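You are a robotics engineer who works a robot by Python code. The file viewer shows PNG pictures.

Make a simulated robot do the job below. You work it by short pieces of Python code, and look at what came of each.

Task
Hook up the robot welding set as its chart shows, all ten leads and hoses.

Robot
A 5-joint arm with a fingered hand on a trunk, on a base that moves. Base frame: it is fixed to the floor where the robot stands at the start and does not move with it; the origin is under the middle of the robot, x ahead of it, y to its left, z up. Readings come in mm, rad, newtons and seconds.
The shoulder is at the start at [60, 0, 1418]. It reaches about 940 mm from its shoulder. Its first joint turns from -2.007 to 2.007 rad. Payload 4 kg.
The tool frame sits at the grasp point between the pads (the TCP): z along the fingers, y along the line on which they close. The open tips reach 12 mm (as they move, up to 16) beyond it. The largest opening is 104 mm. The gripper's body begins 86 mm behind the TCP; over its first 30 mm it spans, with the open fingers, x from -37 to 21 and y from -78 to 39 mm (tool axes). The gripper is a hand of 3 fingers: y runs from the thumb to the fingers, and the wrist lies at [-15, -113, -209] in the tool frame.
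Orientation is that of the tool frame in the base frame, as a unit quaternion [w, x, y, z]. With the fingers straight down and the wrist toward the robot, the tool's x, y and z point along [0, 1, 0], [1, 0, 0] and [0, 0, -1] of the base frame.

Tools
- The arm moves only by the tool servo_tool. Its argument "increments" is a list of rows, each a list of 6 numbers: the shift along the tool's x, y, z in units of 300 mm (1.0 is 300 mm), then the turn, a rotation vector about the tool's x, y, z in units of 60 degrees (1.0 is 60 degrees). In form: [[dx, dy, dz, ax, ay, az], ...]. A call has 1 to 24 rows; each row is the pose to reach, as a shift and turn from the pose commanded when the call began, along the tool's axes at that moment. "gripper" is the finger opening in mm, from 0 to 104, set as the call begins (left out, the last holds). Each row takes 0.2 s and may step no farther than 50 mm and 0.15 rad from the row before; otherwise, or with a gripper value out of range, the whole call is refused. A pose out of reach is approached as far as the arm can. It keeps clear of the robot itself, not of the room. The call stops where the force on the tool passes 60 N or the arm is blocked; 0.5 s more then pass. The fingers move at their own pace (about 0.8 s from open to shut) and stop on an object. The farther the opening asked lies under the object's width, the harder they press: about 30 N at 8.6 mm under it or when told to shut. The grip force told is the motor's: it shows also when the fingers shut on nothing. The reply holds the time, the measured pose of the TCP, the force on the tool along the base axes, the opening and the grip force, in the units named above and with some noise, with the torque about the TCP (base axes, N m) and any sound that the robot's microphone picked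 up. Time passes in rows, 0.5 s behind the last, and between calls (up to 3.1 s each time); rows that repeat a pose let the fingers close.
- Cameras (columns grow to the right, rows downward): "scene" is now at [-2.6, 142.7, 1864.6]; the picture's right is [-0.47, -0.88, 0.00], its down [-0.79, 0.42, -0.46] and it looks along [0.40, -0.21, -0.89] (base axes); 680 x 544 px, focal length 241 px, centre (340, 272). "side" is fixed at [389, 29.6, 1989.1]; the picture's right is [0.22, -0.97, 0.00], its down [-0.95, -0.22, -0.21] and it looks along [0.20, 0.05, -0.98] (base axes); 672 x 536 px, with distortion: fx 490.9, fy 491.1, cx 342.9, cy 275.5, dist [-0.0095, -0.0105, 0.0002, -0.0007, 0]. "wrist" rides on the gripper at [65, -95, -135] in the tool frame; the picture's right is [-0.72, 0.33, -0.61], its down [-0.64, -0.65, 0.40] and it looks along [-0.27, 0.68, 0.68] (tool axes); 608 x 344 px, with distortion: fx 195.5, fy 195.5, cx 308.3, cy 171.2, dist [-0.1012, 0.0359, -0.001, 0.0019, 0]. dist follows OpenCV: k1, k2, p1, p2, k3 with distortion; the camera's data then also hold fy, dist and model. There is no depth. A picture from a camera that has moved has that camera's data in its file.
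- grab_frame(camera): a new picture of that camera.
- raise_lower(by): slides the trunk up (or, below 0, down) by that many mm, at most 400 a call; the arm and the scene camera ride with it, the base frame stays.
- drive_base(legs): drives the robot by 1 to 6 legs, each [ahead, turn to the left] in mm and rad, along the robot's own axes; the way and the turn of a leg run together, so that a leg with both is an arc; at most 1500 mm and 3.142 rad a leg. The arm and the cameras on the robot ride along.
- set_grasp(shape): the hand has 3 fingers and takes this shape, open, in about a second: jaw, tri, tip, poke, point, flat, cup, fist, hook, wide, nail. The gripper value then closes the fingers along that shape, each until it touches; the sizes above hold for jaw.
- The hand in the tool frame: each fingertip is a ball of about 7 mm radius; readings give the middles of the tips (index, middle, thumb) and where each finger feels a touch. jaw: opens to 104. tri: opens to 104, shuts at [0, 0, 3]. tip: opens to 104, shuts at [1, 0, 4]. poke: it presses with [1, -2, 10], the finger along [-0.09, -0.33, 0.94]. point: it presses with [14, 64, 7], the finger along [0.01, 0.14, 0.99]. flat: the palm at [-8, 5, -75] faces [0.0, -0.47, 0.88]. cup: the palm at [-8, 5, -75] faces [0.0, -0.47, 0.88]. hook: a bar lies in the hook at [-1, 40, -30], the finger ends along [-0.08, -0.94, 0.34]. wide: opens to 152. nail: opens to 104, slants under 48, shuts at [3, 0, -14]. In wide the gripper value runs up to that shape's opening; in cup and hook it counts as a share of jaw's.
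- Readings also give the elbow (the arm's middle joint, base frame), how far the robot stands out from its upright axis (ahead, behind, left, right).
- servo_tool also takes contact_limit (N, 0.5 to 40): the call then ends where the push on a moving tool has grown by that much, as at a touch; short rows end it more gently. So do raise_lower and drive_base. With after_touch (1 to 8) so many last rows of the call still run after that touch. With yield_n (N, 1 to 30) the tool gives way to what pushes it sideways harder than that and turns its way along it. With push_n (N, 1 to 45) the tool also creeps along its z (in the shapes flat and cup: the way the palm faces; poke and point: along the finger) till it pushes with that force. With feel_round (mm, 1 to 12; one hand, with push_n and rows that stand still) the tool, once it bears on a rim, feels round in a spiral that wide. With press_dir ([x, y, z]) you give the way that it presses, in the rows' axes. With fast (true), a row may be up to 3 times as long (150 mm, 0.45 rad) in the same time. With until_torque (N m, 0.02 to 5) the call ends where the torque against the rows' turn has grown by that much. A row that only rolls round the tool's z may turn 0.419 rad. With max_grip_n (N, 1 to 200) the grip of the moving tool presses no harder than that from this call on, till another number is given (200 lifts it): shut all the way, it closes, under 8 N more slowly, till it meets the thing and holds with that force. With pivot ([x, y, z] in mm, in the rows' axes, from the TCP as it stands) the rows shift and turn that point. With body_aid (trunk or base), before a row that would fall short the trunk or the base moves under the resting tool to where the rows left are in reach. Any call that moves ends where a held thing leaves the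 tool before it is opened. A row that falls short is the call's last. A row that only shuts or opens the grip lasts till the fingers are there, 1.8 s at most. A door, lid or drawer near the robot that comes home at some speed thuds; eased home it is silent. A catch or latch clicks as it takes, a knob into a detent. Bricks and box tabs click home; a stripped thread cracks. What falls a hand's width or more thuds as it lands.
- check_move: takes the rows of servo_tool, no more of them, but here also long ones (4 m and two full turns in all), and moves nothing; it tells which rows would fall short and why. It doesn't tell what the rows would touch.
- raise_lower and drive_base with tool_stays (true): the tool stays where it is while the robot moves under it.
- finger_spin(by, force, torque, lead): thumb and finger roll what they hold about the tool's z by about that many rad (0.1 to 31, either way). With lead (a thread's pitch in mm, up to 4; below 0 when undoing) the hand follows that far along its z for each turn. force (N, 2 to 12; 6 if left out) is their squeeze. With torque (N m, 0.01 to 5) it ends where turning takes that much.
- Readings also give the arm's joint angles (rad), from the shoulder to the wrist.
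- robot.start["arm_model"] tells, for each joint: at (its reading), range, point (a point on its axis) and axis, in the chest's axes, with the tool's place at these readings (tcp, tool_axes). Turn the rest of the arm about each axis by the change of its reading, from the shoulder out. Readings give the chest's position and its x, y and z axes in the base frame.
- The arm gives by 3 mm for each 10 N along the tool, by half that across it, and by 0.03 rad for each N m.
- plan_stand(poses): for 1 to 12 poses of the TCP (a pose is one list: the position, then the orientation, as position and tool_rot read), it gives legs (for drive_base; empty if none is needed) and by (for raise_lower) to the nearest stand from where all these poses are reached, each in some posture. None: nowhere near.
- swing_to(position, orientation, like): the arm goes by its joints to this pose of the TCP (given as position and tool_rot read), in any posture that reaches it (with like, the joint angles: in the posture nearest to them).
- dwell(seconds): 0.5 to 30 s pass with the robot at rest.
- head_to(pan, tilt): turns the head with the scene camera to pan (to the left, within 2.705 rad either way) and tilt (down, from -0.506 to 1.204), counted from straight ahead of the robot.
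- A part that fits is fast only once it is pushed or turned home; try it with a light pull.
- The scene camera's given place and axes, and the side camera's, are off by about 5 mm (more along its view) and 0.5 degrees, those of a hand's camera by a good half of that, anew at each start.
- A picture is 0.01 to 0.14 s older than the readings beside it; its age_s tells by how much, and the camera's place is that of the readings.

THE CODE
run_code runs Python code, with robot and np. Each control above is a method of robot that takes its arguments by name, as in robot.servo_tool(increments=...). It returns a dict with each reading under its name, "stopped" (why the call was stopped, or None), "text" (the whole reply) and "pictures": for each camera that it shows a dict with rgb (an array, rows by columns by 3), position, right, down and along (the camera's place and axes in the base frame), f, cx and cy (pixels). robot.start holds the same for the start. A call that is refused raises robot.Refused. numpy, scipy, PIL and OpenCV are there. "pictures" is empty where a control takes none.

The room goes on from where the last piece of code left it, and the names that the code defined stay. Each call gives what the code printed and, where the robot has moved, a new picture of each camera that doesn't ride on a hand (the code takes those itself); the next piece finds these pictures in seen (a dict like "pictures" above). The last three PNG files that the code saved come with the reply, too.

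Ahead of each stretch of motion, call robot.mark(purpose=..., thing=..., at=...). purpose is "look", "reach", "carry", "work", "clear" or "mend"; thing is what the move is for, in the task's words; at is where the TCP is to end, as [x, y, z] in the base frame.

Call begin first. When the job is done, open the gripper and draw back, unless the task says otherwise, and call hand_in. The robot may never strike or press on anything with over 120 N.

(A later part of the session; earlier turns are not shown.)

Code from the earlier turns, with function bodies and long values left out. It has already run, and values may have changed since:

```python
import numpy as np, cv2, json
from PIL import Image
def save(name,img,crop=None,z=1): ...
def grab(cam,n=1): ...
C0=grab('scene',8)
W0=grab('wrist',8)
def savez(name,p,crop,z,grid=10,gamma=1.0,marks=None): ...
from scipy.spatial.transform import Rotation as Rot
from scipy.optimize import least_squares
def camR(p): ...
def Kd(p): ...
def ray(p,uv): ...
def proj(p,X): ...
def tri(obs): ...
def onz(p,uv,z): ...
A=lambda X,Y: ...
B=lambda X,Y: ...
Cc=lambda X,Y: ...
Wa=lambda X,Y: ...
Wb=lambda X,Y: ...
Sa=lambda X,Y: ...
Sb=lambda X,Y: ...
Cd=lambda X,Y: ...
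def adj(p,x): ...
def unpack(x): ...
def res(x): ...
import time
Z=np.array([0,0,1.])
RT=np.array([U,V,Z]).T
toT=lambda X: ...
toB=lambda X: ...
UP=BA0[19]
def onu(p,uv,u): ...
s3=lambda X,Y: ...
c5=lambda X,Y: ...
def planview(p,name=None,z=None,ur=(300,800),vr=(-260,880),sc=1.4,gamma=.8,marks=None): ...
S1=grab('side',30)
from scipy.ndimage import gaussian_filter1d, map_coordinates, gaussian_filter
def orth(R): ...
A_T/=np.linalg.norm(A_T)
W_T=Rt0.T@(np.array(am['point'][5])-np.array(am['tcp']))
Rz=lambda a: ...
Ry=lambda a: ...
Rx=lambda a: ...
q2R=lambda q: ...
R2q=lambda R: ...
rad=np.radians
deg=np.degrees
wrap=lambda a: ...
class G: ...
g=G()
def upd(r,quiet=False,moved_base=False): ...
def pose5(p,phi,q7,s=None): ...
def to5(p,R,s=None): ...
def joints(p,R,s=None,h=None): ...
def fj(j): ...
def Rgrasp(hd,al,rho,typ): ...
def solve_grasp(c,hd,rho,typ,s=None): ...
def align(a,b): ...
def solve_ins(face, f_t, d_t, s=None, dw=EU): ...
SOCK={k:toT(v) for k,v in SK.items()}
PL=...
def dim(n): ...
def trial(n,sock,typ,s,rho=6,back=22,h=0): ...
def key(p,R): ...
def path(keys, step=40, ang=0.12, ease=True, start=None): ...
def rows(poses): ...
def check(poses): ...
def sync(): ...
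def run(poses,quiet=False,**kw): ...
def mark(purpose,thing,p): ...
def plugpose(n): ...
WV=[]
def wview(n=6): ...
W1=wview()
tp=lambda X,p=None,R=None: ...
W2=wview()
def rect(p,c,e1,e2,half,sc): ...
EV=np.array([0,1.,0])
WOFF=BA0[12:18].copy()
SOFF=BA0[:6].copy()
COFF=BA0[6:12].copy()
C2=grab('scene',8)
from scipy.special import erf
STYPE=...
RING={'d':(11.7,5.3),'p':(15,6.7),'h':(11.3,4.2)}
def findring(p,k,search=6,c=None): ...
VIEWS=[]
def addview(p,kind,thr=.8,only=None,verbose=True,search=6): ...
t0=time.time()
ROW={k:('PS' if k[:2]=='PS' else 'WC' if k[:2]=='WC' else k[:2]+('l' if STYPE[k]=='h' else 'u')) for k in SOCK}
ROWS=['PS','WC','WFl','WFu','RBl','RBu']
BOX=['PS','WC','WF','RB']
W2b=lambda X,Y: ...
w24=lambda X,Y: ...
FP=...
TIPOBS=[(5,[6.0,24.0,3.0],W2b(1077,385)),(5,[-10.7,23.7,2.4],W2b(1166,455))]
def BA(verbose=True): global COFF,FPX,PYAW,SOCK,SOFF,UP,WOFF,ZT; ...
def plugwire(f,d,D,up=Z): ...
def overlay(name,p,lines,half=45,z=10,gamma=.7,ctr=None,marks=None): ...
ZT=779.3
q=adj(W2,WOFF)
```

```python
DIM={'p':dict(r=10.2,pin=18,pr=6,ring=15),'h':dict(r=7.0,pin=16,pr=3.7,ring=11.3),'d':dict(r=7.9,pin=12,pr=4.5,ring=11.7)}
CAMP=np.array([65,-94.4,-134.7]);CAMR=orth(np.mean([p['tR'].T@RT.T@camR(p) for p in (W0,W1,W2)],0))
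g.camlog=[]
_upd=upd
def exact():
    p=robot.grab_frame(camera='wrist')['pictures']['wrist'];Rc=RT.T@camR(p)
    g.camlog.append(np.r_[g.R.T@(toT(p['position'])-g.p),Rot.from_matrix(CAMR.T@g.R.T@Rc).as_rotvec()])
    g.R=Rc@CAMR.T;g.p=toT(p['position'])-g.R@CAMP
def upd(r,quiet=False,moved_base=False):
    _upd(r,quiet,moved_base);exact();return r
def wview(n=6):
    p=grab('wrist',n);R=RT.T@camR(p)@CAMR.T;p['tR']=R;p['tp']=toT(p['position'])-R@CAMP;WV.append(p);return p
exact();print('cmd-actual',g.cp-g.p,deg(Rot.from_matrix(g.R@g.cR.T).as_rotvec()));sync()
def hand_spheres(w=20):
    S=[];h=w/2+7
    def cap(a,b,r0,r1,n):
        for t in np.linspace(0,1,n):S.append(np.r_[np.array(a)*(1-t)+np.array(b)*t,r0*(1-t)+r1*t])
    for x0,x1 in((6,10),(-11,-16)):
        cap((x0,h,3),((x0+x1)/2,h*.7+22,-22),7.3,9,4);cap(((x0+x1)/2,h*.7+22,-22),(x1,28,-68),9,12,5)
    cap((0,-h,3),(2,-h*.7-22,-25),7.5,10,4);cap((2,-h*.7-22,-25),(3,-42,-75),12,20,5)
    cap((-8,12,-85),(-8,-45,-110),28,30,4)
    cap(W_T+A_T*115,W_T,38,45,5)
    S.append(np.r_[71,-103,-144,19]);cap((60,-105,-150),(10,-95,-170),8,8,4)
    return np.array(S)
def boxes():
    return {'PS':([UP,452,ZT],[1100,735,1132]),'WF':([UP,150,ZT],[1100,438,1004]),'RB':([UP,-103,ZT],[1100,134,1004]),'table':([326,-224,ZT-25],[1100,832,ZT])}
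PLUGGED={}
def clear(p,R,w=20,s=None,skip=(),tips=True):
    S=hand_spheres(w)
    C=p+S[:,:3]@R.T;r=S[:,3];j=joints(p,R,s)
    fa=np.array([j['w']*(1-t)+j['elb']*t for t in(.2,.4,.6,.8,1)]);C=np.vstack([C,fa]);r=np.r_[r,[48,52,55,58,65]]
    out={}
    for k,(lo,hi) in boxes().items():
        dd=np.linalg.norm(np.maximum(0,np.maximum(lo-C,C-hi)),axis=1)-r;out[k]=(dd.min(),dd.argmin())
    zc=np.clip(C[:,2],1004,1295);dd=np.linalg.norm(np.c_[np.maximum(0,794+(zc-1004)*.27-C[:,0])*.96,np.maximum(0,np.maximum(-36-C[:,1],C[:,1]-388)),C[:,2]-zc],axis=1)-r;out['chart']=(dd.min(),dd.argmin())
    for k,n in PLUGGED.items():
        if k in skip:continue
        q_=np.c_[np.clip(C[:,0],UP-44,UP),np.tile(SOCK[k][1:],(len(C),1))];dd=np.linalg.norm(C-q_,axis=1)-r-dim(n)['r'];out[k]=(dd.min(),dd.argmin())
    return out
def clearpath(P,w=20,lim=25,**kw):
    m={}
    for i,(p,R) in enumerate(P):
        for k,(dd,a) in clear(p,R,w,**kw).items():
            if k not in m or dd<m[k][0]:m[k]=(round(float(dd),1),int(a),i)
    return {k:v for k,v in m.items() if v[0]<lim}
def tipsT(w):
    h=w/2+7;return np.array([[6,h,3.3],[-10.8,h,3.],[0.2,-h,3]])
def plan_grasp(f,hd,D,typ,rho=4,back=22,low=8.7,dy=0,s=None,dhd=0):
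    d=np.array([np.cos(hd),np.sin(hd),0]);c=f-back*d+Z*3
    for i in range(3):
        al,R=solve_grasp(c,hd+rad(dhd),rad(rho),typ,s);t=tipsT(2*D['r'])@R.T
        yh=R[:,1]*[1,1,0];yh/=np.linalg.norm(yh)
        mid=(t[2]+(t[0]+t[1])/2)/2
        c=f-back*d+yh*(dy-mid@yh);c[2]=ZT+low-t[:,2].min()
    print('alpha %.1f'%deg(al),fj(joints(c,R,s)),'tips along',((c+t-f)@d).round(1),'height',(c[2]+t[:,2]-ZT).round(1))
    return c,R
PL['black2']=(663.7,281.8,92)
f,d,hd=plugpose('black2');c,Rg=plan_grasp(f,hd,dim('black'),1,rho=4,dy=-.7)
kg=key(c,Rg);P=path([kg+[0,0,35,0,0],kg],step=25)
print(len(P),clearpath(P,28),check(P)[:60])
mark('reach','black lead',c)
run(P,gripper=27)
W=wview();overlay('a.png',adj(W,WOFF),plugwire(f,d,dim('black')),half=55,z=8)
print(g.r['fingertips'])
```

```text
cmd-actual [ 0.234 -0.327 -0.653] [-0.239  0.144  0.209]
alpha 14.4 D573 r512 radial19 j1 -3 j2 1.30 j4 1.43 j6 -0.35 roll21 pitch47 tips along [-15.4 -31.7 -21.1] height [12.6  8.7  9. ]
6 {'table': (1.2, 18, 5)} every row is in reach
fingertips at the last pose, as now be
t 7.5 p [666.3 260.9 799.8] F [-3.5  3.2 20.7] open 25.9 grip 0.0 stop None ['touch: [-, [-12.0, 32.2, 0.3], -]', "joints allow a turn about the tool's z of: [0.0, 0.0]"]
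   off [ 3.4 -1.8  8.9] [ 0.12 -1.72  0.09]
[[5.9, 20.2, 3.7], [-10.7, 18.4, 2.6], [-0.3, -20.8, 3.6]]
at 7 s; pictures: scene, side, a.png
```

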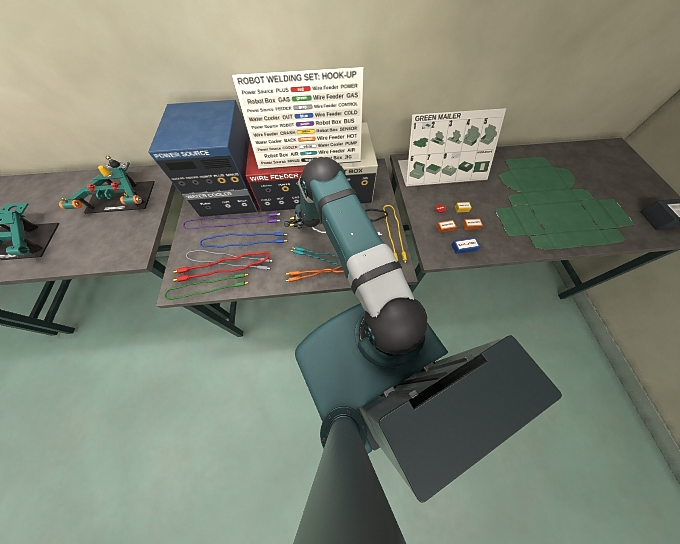

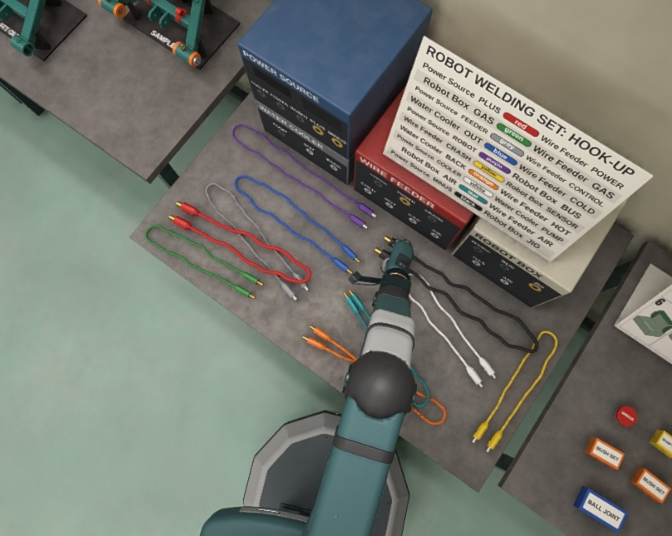

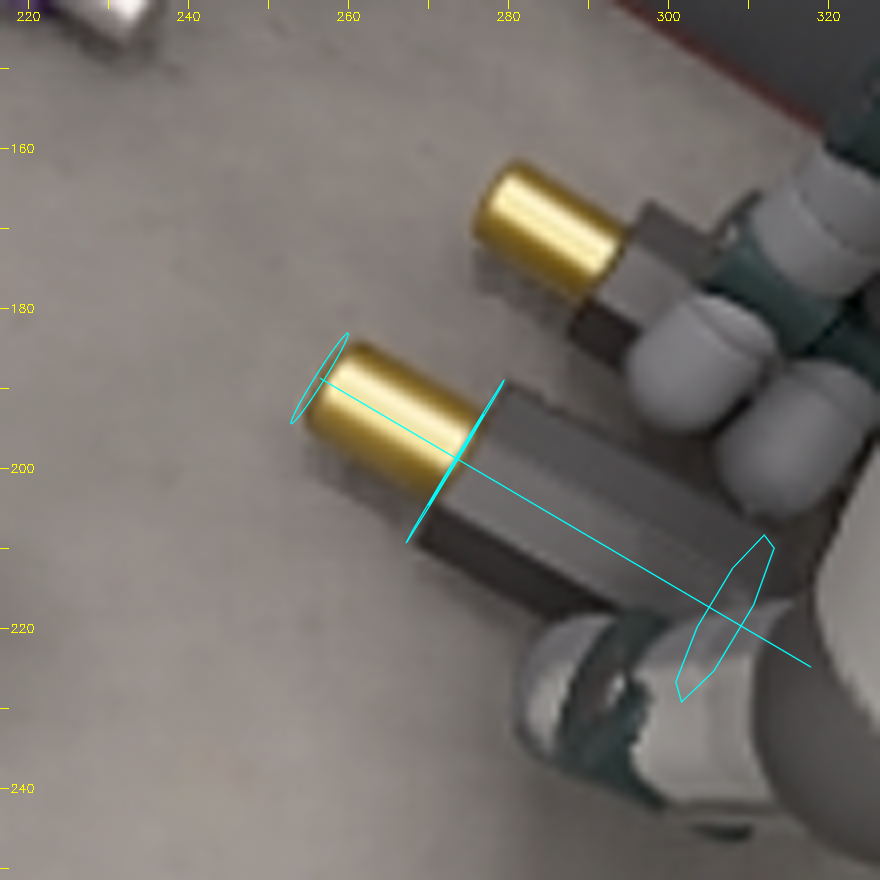

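```python
mark('mend','black lead',c+[-11,0,0])
P=[(c+o,Rg) for o in np.array([[-1.5,0,7],[-4,0,6.5],[-8,0,3.5],[-11,0,0.3]])]
r=run(P);print(r['fingertips'])
if abs(g.F[2])<6:
    mark('reach','black lead',g.cp)
    r=run([(g.cp,g.cR)],gripper=0);print(r['fingertips'])
W=wview();overlay('a.png',adj(W,WOFF),plugwire(f+[-8,0,0],d,dim('black')),half=55,z=8)
```

```text
t 8.8 p [652.9 258.9 795.2] F [ 0.9 -1.5  7.5] open 26.2 grip 0.2 stop None ['touch: [-, [-16.9, 20.6, 11.7], [-5.5, -22.8, 12.1]]', "joints allow a turn about the tool's z of: [0.0, 0.0]"]
   off [ 1.3 -1.5  1.5] [ 0.2  -0.45  0.09]
[[5.9, 20.2, 3.7], [-12.3, 23.6, 3.8], [-0.3, -20.8, 3.6]]
at 9 s; pictures: scene, side, a.png
```

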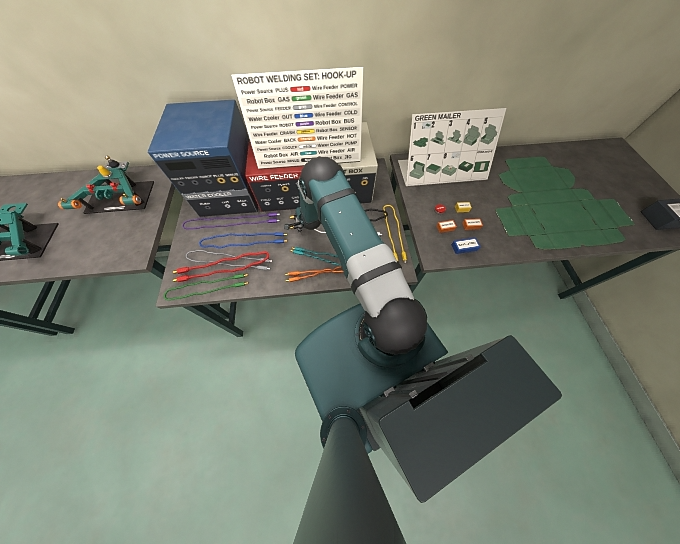

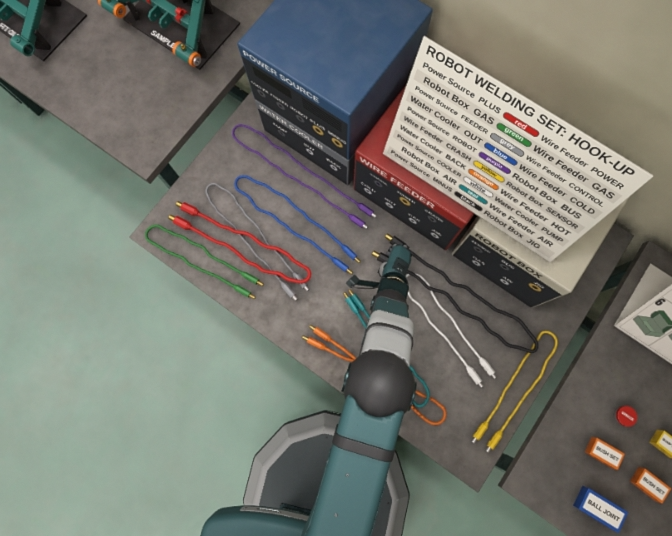

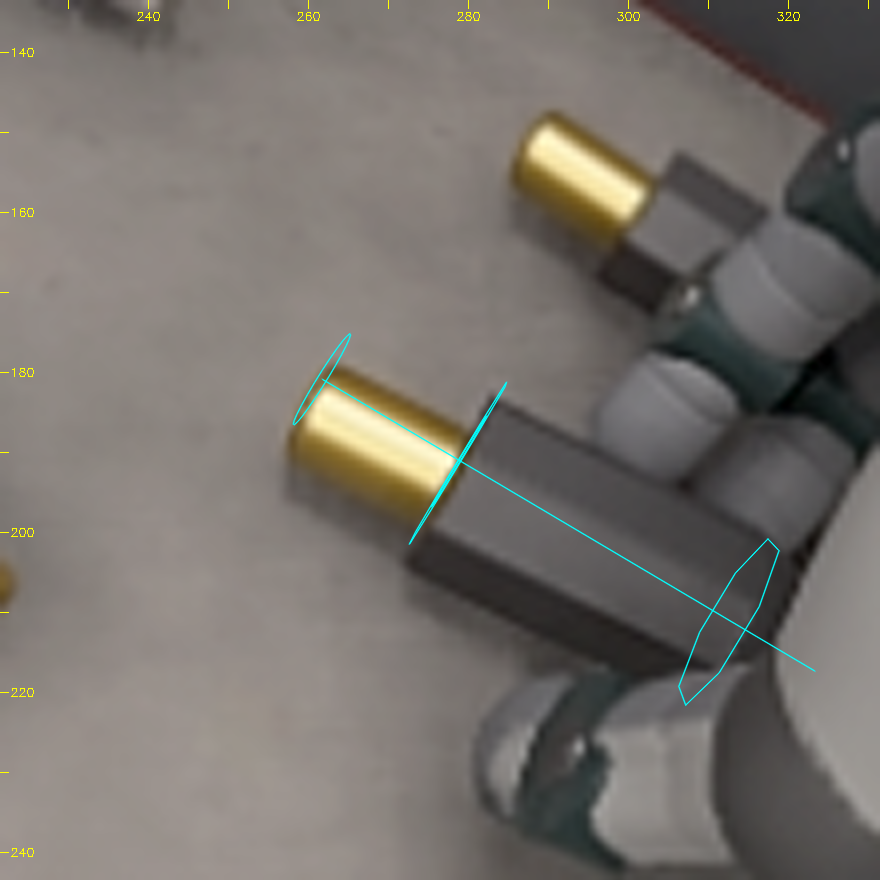

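```python
print(g.p,g.cp)
mark('reach','black lead',g.cp+[-1,0,2])
r=run([(g.cp+[-1,0,2],g.cR)],gripper=0);print(r['fingertips'])
W=wview();overlay('a.png',adj(W,WOFF),plugwire(f+[-10,0,0],d,dim('black')),half=55,z=8)
```

```text
[653.801 258.233 794.138] [652.541 259.781 792.685]
t 9.5 p [650.1 260.8 794.4] F [ 0.3 -0.5  1.7] open 18.9 grip 30.5 stop None ['touch: [[4.9, 9.7, 4.1], [-13.2, 12.1, 7.3], [-0.7, -12.1, 4.4]]', "joints allow a turn about the tool's z of: [0.0, 0.0]"]
   off [-0.6  1.8 -1.9] [0.21 0.08 0.03]
[[6.0, 15.1, 4.6], [-10.5, 16.8, 4.2], [-1.1, -17.1, 3.8]]
at 9 s; pictures: scene, side, a.png
```

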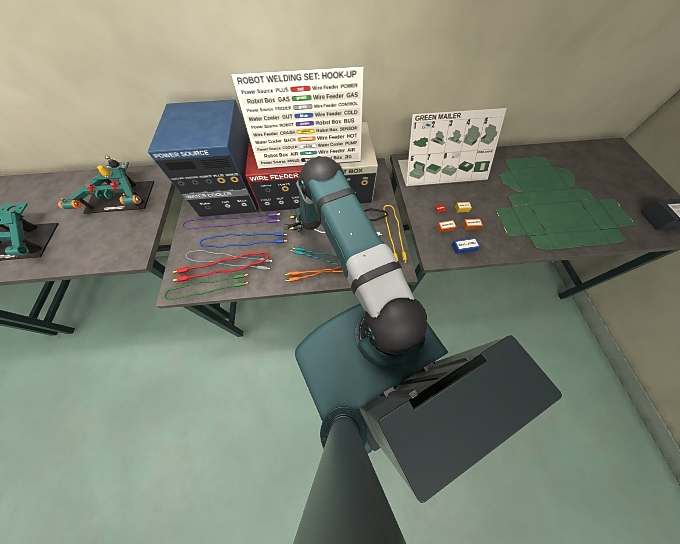

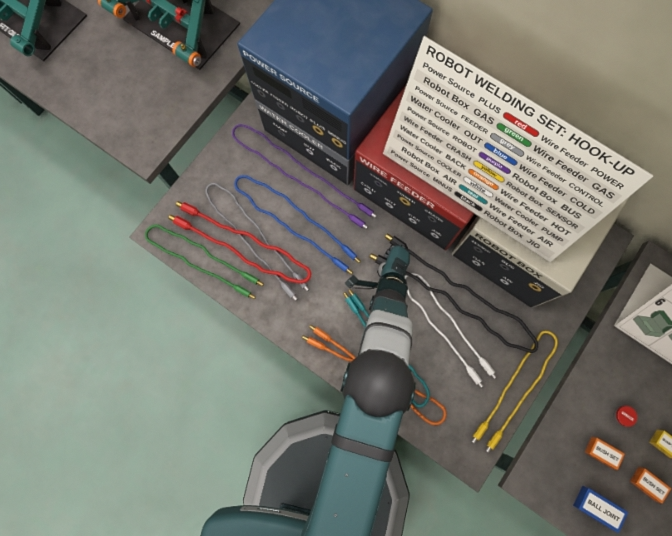

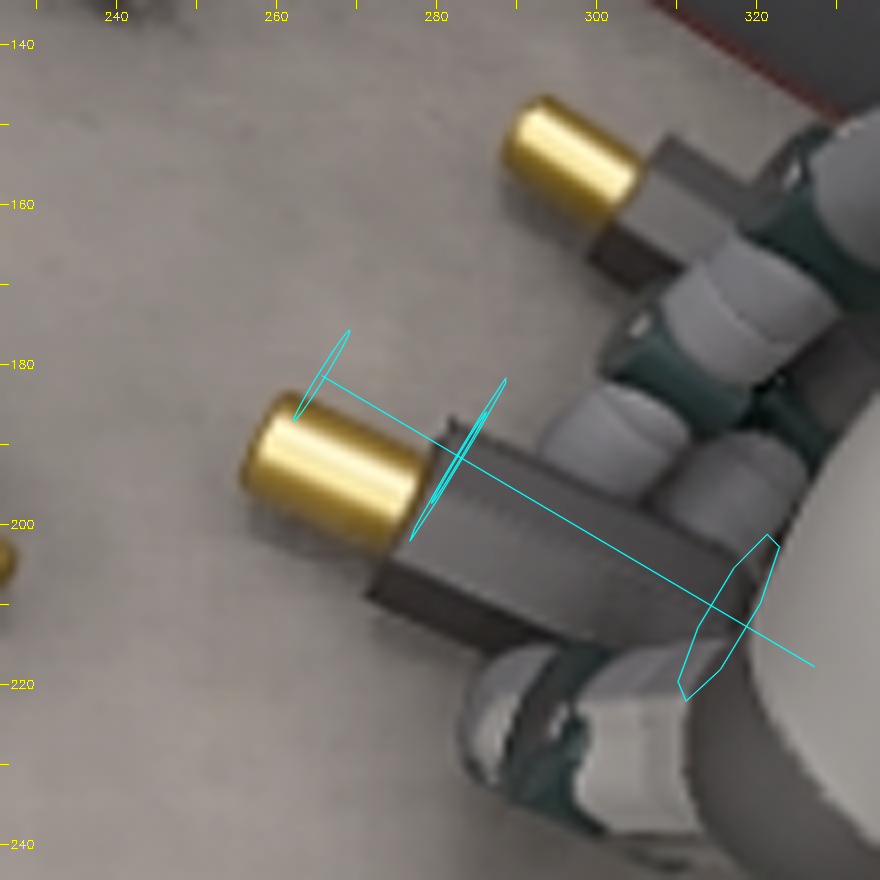

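```python
import re
def touches(r=None):
    r=g.r if r is None else r
    t=r.get('touch')
    if t is None:
        m=[l for l in r['text'].split('\n') if l.startswith('touch:')]
        t=eval(re.sub(r'-(?=[,\]])','None',m[0][6:])) if m else [None]*3
    return [None if (x is None or isinstance(x,str)) else np.array(x,float) for x in t]
print([k for k in g.r if k not in('text','pictures')],touches())
def model_edges(f,d,D,rb,cam,parts,step=1.3):
    # silhouette and rim points of a plug with their tangents
    w=f-cam;n=w-(w@d)*d;dist=np.linalg.norm(n);n/=dist;e=np.cross(d,n);Pn=[];Tn=[];Lb=[]
    def sil(r,sg):return r*(sg*e*np.sqrt(1-(r/dist)**2)-n*r/dist)
    for sg in(1,-1):
        if 'pin' in parts:
            for t in np.arange(3,D['pin']-1.4,step):Pn.append(f+t*d+sil(D['pr'],sg));Tn.append(d);Lb.append(0)
        if 'body' in parts:
            for t in np.arange(2,34.5,step*1.3):Pn.append(f-t*d+sil(rb,sg));Tn.append(d);Lb.append(1)
        if 'cone' in parts:
            rc=D.get('cr',3.5)
            for t in np.arange(.2,.85,.13):
                Pn.append(f-(36+12*t)*d+sil(rb*(1-t)+rc*t,sg));Tn.append(-12*d+sil(rc,sg)-sil(rb,sg));Lb.append(4)
    def arc(c,r,front,angs,lb):
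        sg=-1 if ((cam-c)@d<0) else 1
        for a in angs:
            Pn.append(c+r*(np.sin(a)*e+sg*np.cos(a)*n));Tn.append(np.cos(a)*e-sg*np.sin(a)*n);Lb.append(lb)
    if 'pin' in parts:arc(f+D['pin']*d,D['pr'],1,np.arcsin(np.linspace(-.7,.7,7)),2)
    if 'face' in parts:
        a=np.arcsin(np.linspace((D['pr']+1)/D['r'],.9,3));arc(f,rb,1,np.r_[a,-a],3)
    return np.array(Pn),np.array(Tn),np.array(Lb)
def occluded(p,X,w):
    if 'tp' not in p or w is None:return np.zeros(len(X),bool)
    S=hand_spheres(w)[:-5];C=p['tp']+S[:,:3]@p['tR'].T;cam=toT(p['position']);v=X-cam;L=np.linalg.norm(v,axis=1);v=v/L[:,None]
    t=v@(C-cam).T;d2=((C-cam)**2).sum(1)[None]-t*t
    return ((d2<(S[:,3]+1.2)**2)&(t<L[:,None]+2)&(t>30)).any(1)
def fitplug(views,f,d,D,table=None,contacts=None,prior=None,parts=('pin','body','face'),w=None,name='a.png',srch=(4,2.5,1.5,1.2),z=10,half=42,quiet=False):
    f=np.array(f,float);d=np.array(d,float);rb=D['r']*1.04;f0,d0=f.copy(),d.copy()
    for R_ in srch:
        e1=np.cross(d,Z);e1/=np.linalg.norm(e1);e2=np.cross(e1,d);data=[]
        for p in views:
            cam=toT(p['position']);X,Tn,Lb=model_edges(f,d,D,rb,cam,parts,1.3 if 'tp' in p else 2.2)
            uv=proj(p,toB(X));tv=proj(p,toB(X+.01*Tn))-uv;tv/=np.linalg.norm(tv,axis=1)[:,None];nv=tv[:,::-1]*[1,-1]
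            ss=np.arange(-R_-.5,R_+.51,.125);Q=uv[:,None]+ss[None,:,None]*nv[:,None]
            if 'gi' not in p:p['gi']=np.sqrt(p['fl']+4)
            I=np.stack([map_coordinates(p['gi'][...,c],[Q[...,1],Q[...,0]],order=3,mode='nearest') for c in range(3)],-1)
            Y_=I.mean(-1,keepdims=True);I=np.concatenate([Y_,1.5*(I-Y_)],-1)
            gr=np.linalg.norm(I[:,8:]-I[:,:-8],axis=2);s2=ss[4:-4];sc=gr*np.exp(-.5*(s2/R_/1.2)**2);i=sc.argmax(1)
            for _ in range(12):
                ip=np.minimum(i+1,len(s2)-1);im_=np.maximum(i-1,0);a=np.arange(len(i));i=np.where(gr[a,ip]>gr[a,i],ip,np.where(gr[a,im_]>gr[a,i],im_,i))
            ok=(i>0)&(i<len(s2)-1)&(gr[a,i]>.35)&~occluded(p,X,w)
            data.append((p,cam,ok,uv+s2[i][:,None]*nv,nv,Lb))
        def un(x):
            dd=d+x[3]*e1+x[4]*e2;return f+x[:3],dd/np.linalg.norm(dd),x[5]
        def rs(x):
            ff,dd,r_=un(x);r=[]
            for p,cam,ok,ob,nv,Lb in data:
                X,_,_=model_edges(ff,dd,D,r_,cam,parts,1.3 if 'tp' in p else 2.2);r.append((((proj(p,toB(X))-ob)*nv).sum(1)/.5)[ok])
            r.append([(r_-D['r']*1.04)/.3])
            if table:r.append([((ff-t*dd)[2]-ZT-D['r'])/table for t in(0,36)]*2)
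            if contacts is not None:r.append([(np.linalg.norm(np.cross(c_-ff,dd))-D['r']*1.02)/.6 for c_ in contacts])
            if prior is not None:r.append(prior(ff,dd))
            r.append((ff-f0)/20);r.append((dd-d0)/.5)
            return np.concatenate(r)
        o=least_squares(rs,np.r_[np.zeros(5),rb],loss='soft_l1',x_scale=[1,1,1,.03,.03,1]);f,d,rb=un(o.x)
    cov=np.linalg.inv(o.jac.T@o.jac)
    if not quiet:print('face',f.round(1),'heading %.1f pitch %.1f rb %.1f'%(deg(np.arctan2(d[1],d[0])),deg(np.arcsin(d[2])),rb),'n',[int(x[2].sum()) for x in data],'rms %.2f'%np.sqrt(np.mean(o.fun**2)),'sd',(np.sqrt(np.diag(cov))*[1,1,1,57,57,1]).round(1))
    if name:
        ims=[]
        for p,cam,ok,ob,nv,Lb in data:
            hh,zz=(half,z) if 'tp' in p else (half/2,z*2)
            ims.append(overlay(None,p,plugwire(f,d,D),half=int(hh),z=zz,marks=ob[ok]))
        H=max(i.shape[0] for i in ims);Image.fromarray(np.hstack([np.pad(i,((0,H-i.shape[0]),(0,0),(0,0))) for i in ims])).save(name)
    return f,d
def contactsT():return [g.p+g.R@t for t in touches() if t is not None]
hd2=rad(99);f1=f+[-16,2,0];d1=np.array([np.cos(hd2),np.sin(hd2),0])
q=adj(W,WOFF)
fa,da=fitplug([q],f1,d1,dim('black'),table=.5,w=19,name=None)
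fb,db=fitplug([q],fa,da,dim('black'),contacts=contactsT(),w=19,name=None)
fc,dc=fitplug([q],fa,da,dim('black'),w=19,name=None)
fa,da=fitplug([q],fa,da,dim('black'),table=.7,contacts=contactsT(),w=19)
print([np.linalg.norm(np.cross(c_-fa,da)).round(1) for c_ in contactsT()])
print(g.R.T@(fa-g.p),g.R.T@da,np.mean(g.camlog,0))
```

```text
['stopped', 't', 'position', 'tool_rot', 'ft_force', 'wrist_torque', 'gripper_width', 'finger_force', 'shape', 'fingertips', 'touch', 'joint angles', 'elbow', "joints allow a turn about the tool's z of", 'trunk travel left (down, up)', 'robot x, y, heading', 'stands out', 'chest position', 'chest axes', 'head pan, tilt'] [array([4.9, 9.7, 4.1]), array([-13.2,  12.1,   7.3]), array([ -0.7, -12.1,   4.4])]
face [648.4 283.2 789.5] heading 94.7 pitch 0.0 rb 8.6 n [45] rms 1.30 sd [0.3 0.2 0.4 0.8 0.8 0.1]
face [652.  283.5 784.3] heading 92.7 pitch -2.9 rb 8.8 n [46] rms 1.47 sd [1.8 0.3 2.5 3.1 4.4 0.2]
face [657.5 284.2 776.5] heading 93.6 pitch -2.6 rb 9.2 n [41] rms 0.96 sd [2.  0.3 2.8 0.  0.9 0.2]
face [648.4 283.5 789.4] heading 95.8 pitch 1.1 rb 8.5 n [45] rms 1.48 sd [0.4 0.2 0.5 1.  1.2 0.1]
[np.float64(10.8), np.float64(13.6), np.float64(11.4)]
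[20.469 -2.083  8.649] [ 0.971 -0.064  0.23 ] [  64.454  -93.348 -134.505    0.       0.001   -0.   ]
at 9 s; pictures: a.png
```

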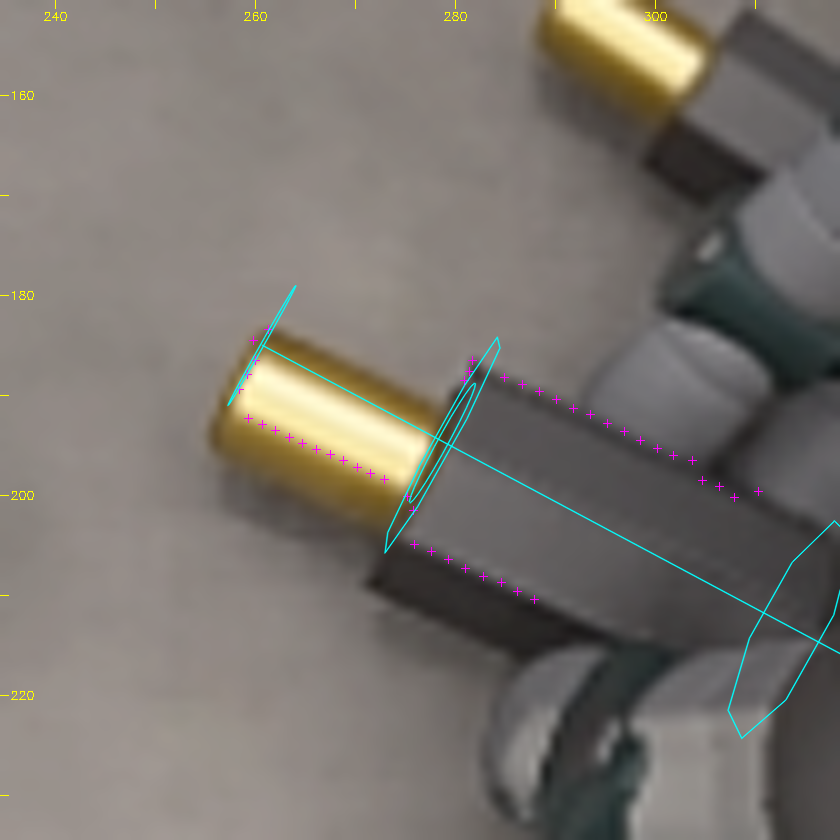

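```python
def feat(p):
    if 'ft' not in p:
        I=np.sqrt(p['fl']+4);Y_=I.mean(-1,keepdims=True);p['ft']=np.concatenate([Y_,2.5*(I-Y_)],-1).astype(np.float32)
    return p['ft']
def coarse(p,f,d,D,w=None,parts=('pin','body','face'),rng=(7,5,10),e=None):
    f=np.array(f,float);d=np.array(d,float)
    if e is None:e=np.cross(d,Z)
    e=e-(e@d)*d;e/=np.linalg.norm(e);cam=toT(p['position']);F=feat(p)
    X,Tn,Lb=model_edges(f,d,D,D['r']*1.03,cam,parts,2.2);ok=~occluded(p,X,w);X,Tn,Lb=X[ok],Tn[ok],Lb[ok]
    uv=proj(p,toB(X));tv=proj(p,toB(X+.01*Tn))-uv;tv/=np.linalg.norm(tv,axis=1)[:,None];nv=tv[:,::-1]*[1,-1]
    Je=proj(p,toB(X+e))-uv;Jd=proj(p,toB(X+d))-uv;t=(X-f)@d;s=(X-f)@e
    a,b,c_=[m.ravel() for m in np.meshgrid(np.arange(-rng[0],rng[0]+.1,.5),np.arange(-rng[1],rng[1]+.1,.7),rad(np.arange(-rng[2],rng[2]+.1,1.25)))]
    Q=uv[None]+(a[:,None]+c_[:,None]*(t[None]+15))[...,None]*Je[None]+(b[:,None]-c_[:,None]*s[None])[...,None]*Jd[None]
    sm=lambda Q:cv2.remap(F,Q[...,0].astype(np.float32),Q[...,1].astype(np.float32),cv2.INTER_LINEAR)
    gr=np.linalg.norm(sm(Q+.7*nv)-sm(Q-.7*nv),axis=2);sc=(np.sqrt(np.minimum(gr,3))*np.where(Lb>=2,1.5,1)).sum(1);i=sc.argmax()
    dd=d*np.cos(c_[i])+e*np.sin(c_[i]);return f-15*d+a[i]*e+b[i]*d+15*dd,dd
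f1,d1=coarse(q,f1,d1,dim('black'),19);print(f1,d1)
sr=(1.3,1.2,1.)
fa,da=fitplug([q],f1,d1,dim('black'),table=.5,w=19,name=None,srch=sr)
fb,db=fitplug([q],fa,da,dim('black'),contacts=contactsT(),w=19,name=None,srch=sr)
fc,dc=fitplug([q],fa,da,dim('black'),w=19,name=None,srch=sr)
fa,da=fitplug([q],fa,da,dim('black'),table=.7,contacts=contactsT(),w=19,srch=sr)
print([np.linalg.norm(np.cross(c_-fa,da)).round(1) for c_ in contactsT()])
print([np.linalg.norm(np.cross(g.p+g.R@c_-fa,da)).round(1) for c_ in g.r['fingertips']])
print(g.R.T@(fa-g.p),g.R.T@da,np.array(g.camlog))
```

```text
[644.259 283.154 789.5  ] [-0.156  0.988  0.   ]
face [644.4 283.1 789.4] heading 98.5 pitch 0.0 rb 10.9 n [56] rms 0.64 sd [0.3 0.2 0.3 0.7 0.7 0.1]
face [647.7 283.3 784.8] heading 97.9 pitch -0.7 rb 11.3 n [59] rms 0.86 sd [1.2 0.2 1.6 1.2 1.5 0.2]
face [647.4 283.3 785.2] heading 97.5 pitch -1.3 rb 11.3 n [58] rms 0.63 sd [1.6 0.2 2.2 1.3 1.7 0.2]
face [644.8 283.1 788.9] heading 99.2 pitch 0.4 rb 10.9 n [56] rms 1.30 sd [0.4 0.2 0.6 0.1 0.6 0.1]
[np.float64(13.3), np.float64(15.0), np.float64(9.1)]
[np.float64(18.8), np.float64(18.6), np.float64(14.1)]
[20.183 -5.631  8.906] [ 0.964 -0.124  0.237] [[  65.378  -92.455 -134.899    0.003    0.002    0.   ]
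 [  62.975  -93.976 -136.441   -0.       0.004    0.   ]
 [  63.967  -93.872 -133.608    0.002    0.001   -0.   ]
 [  65.494  -93.09  -133.072   -0.003   -0.001    0.   ]]
at 9 s; pictures: a.png
```

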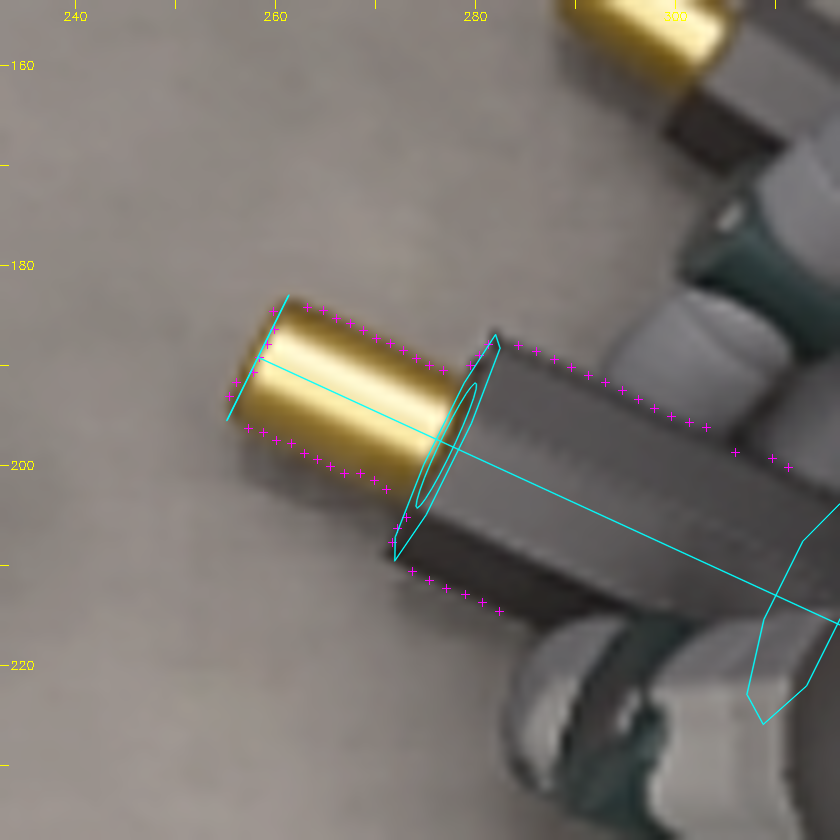

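```python
CAMP=np.array([64.6,-93.8,-134.5]);exact();ZT=778.7
W['tp'],W['tR']=g.p.copy(),g.R.copy();q=adj(W,WOFF)
fa,da=fitplug([q],fa,da,dim('black'),table=.5,w=19,srch=sr,name=None)
H=G();H.f=g.R.T@(fa-g.p);H.d=g.R.T@da;H.n='black2';print(H.f,H.d)
DW=np.array([np.cos(PYAW),np.sin(PYAW),0])
def inspose(sock,gap,off=(0,0,0),s=None):
    return solve_ins(SOCK[sock]-DW*gap+off,H.f,H.d,s,DW)
p1,R1=inspose('RB_JIG',0);print(fj(joints(p1,R1)),clearpath([(p1,R1)],19,60))
p0,R0=inspose('RB_JIG',40);k0=key(p0,R0);kc=key(g.cp,g.cR)
P=path([kc+[-5,0,45,0,0],np.r_[650,120,915,(kc[3:]+k0[3:])/2],k0+[-25,15,0,0,0],k0],step=40)
print(len(P),clearpath(P,19,60),check(P)[:80])
```

```text
face [644.8 283.1 788.8] heading 98.4 pitch -0.0 rb 11.0 n [56] rms 0.62 sd [0.3 0.2 0.3 0.7 0.7 0.1]
[19.781 -5.066  9.133] [ 0.963 -0.111  0.245]
D652 r645 radial-10 j1 -32 j2 1.23 j4 0.95 j6 0.83 roll94 pitch83 {'RB': (9.1, 0, 0), 'chart': (30.9, 36, 0)}
20 {'RB': (49.1, 0, 19), 'table': (24.5, 9, 0)} every row is in reach
fingertips at the last pose, as now bent (base frame): [[6
at 9 s; pictures: scene, side
```

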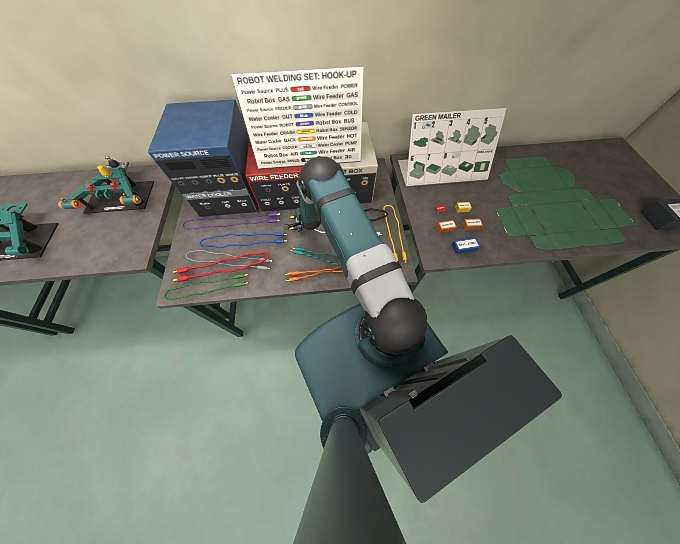

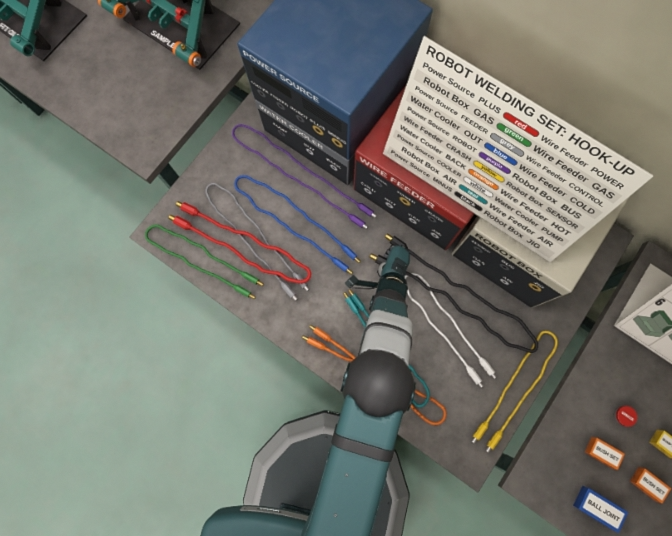

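```python
p0,R0=inspose('RB_JIG',75);k0=key(p0,R0)
P=path([kc+[-5,0,45,0,0],np.r_[648,110,912,(kc[3:]+k0[3:])/2],k0],step=42)
print(len(P),clearpath(P,19,40))
mark('carry','black lead',p1)
r=run(P);print(r['fingertips'])
W=wview();q=adj(W,WOFF)
savez('a.png',W,(0,0,608,344),2.4,grid=20,gamma=.7,marks=proj(q,toB([SOCK[k] for k in SOCK if k[:2]=='RB'])))
overlay('b.png',q,plugwire(g.p+g.R@H.f,g.R@H.d,dim('black')),half=42,z=10)
```

```text
19 {'table': (25.6, 9, 0)}
t 13.8 p [668.1 -58.1 913.9] F [-0.2 -0.4 -1.1] open 15.5 grip 21.0 stop None ['touch: [[6.1, 9.9, 3.2], [-11.9, 11.2, 2.7], [-0.7, -10.9, 2.8]]', "joints allow a turn about the tool's z of: [0.0, -0.175]"]
   off [-1.1  2.4 -1. ] [ 0.08  0.2  -0.28]
[[6.1, 14.4, 4.6], [-11.3, 16.0, 4.3], [0.6, -16.0, 2.9]]
at 14 s; pictures: scene, side, a.png, b.png
```

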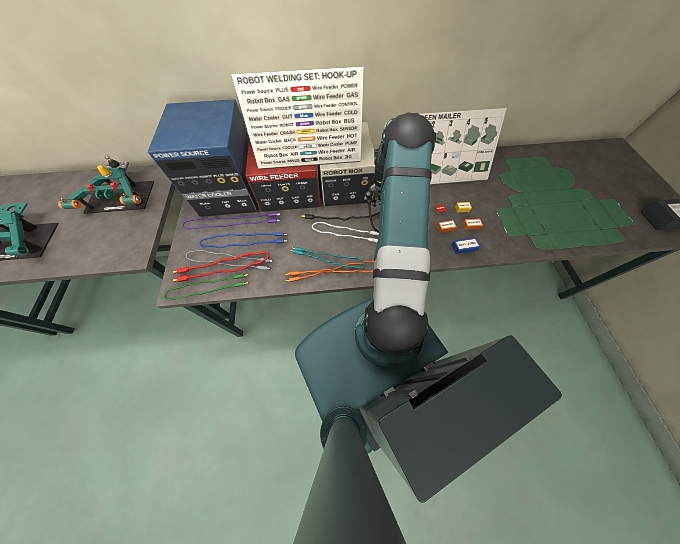

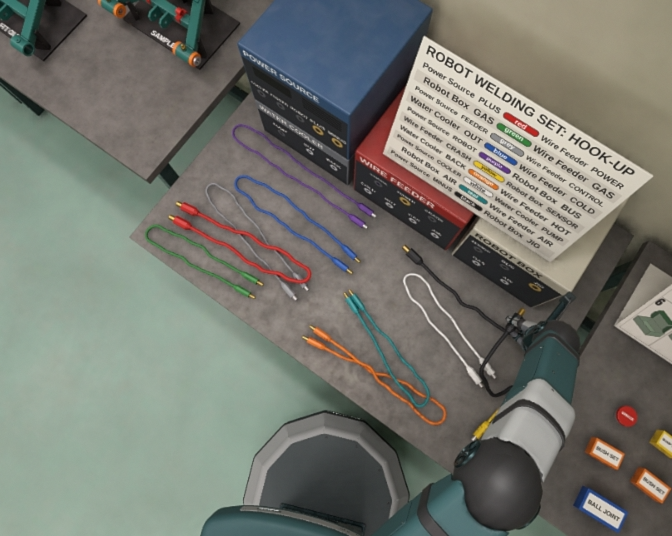

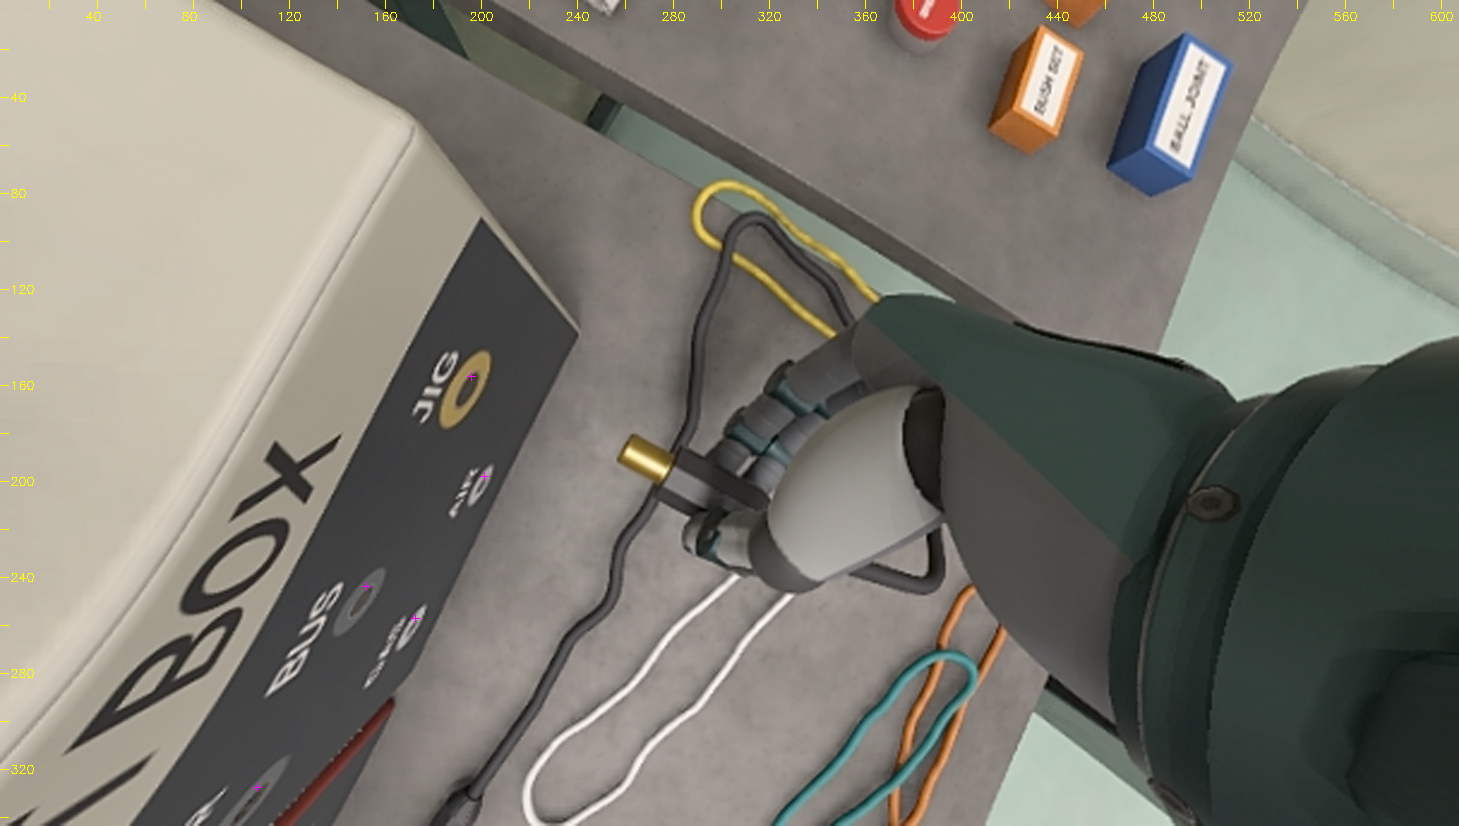

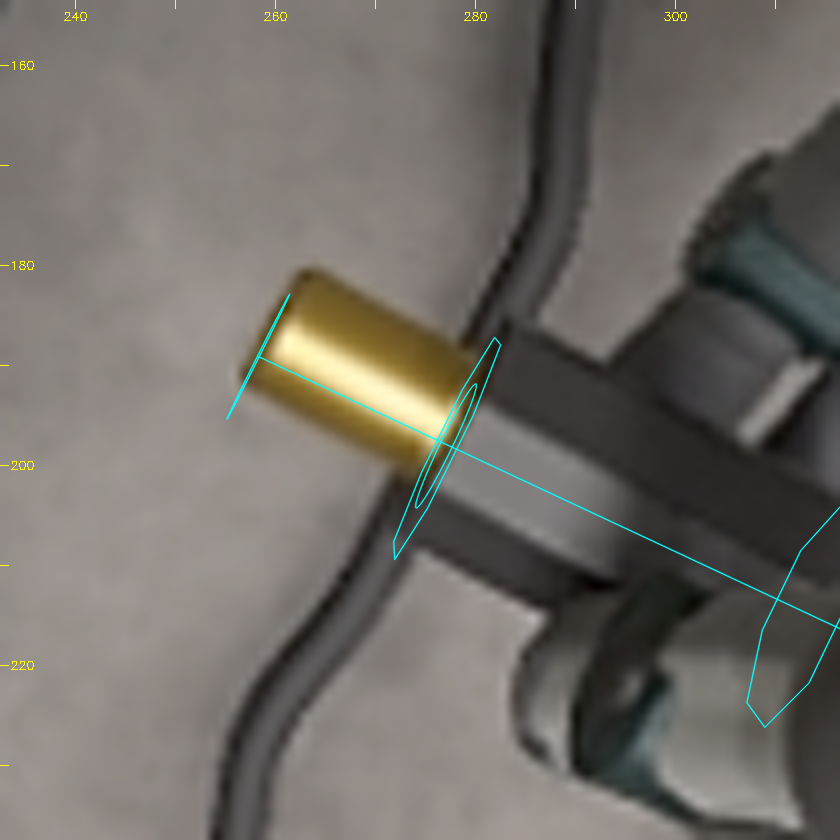

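```python
ob=addview(W,'w',.85,search=10)
TIPOBS=[]
o=BA();print({k:v.round(1) for k,v in SOCK.items() if k[:2]=='RB'})
S3=grab('side',10);Sx=adj(S3,SOFF)
q=adj(W,WOFF)
f1,d1=coarse(q,g.p+g.R@H.f,g.R@H.d,dim('black'),19,e=g.R[:,1])
fb,db=fitplug([q],f1,d1,dim('black'),contacts=contactsT(),w=19,srch=sr)
print(g.R.T@(fb-g.p),g.R.T@db)
overlay('b.png',Sx,plugwire(fb,db,dim('black')),half=30,z=14)
planview(Sx,'c.png')
```

```text
RB_BUS 0.90 [-5.9  1.5];  RB_JIG 0.94 [-4.9  1.8];  RB_GAS 0.89 [-5.9  1.7];  RB_AIR 0.90 [-5.5  2.2];
cost 20.2523363031379 308
[[-0.089 -1.27  -1.723  0.153 -0.101 -0.253]
 [-2.871 -0.322 -2.547 -0.271 -0.26   0.125]
 [-0.668  1.405 -0.375 -0.309  0.162 -0.164]]
sd w [1.19  0.822 1.681 0.098 0.08  0.111]
yaw 0.08000440900408086 zt 779.4694235596259 u [767.425 767.177 767.126 766.985] z [983.606 838.945 833.932 914.006 833.936 914.081] sd [0.003 1.912 1.252 1.239 1.227 1.287 1.795 1.959 1.96  1.857 1.986 1.905 1.889]
[[-0.    -0.    -0.     0.    -0.    -0.   ]
 [-0.011 -0.015 -0.042  0.001 -0.003  0.005]
 [-0.026  0.009  0.032 -0.005 -0.    -0.003]
 [ 0.39  -0.069  0.062  0.001  0.076 -0.024]
 [ 0.019  0.059 -0.065  0.013 -0.032  0.03 ]
 [-1.257  0.274  0.103 -0.022 -0.025  0.005]
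 [ 0.059 -0.189 -0.107  0.001  0.013 -0.013]]
{'RB_SENSOR': array([767.3,  98.2, 914.1]), 'RB_BUS': array([767.4,  27.7, 914.1]), 'RB_JIG': array([767.5, -52.5, 914.1]), 'RB_GAS': array([767.3,  77.8, 833.9]), 'RB_AIR': array([767.4,  -2.3, 833.9])}
face [691.2 -56.7 911.1] heading -3.6 pitch -2.2 rb 11.0 n [57] rms 0.48 sd [0.2 0.1 1.2 0.3 1.7 0.1]
[21.791 -0.884  8.181] [ 0.971 -0.042  0.236]
at 14 s; pictures: a.png, b.png, c.png
```

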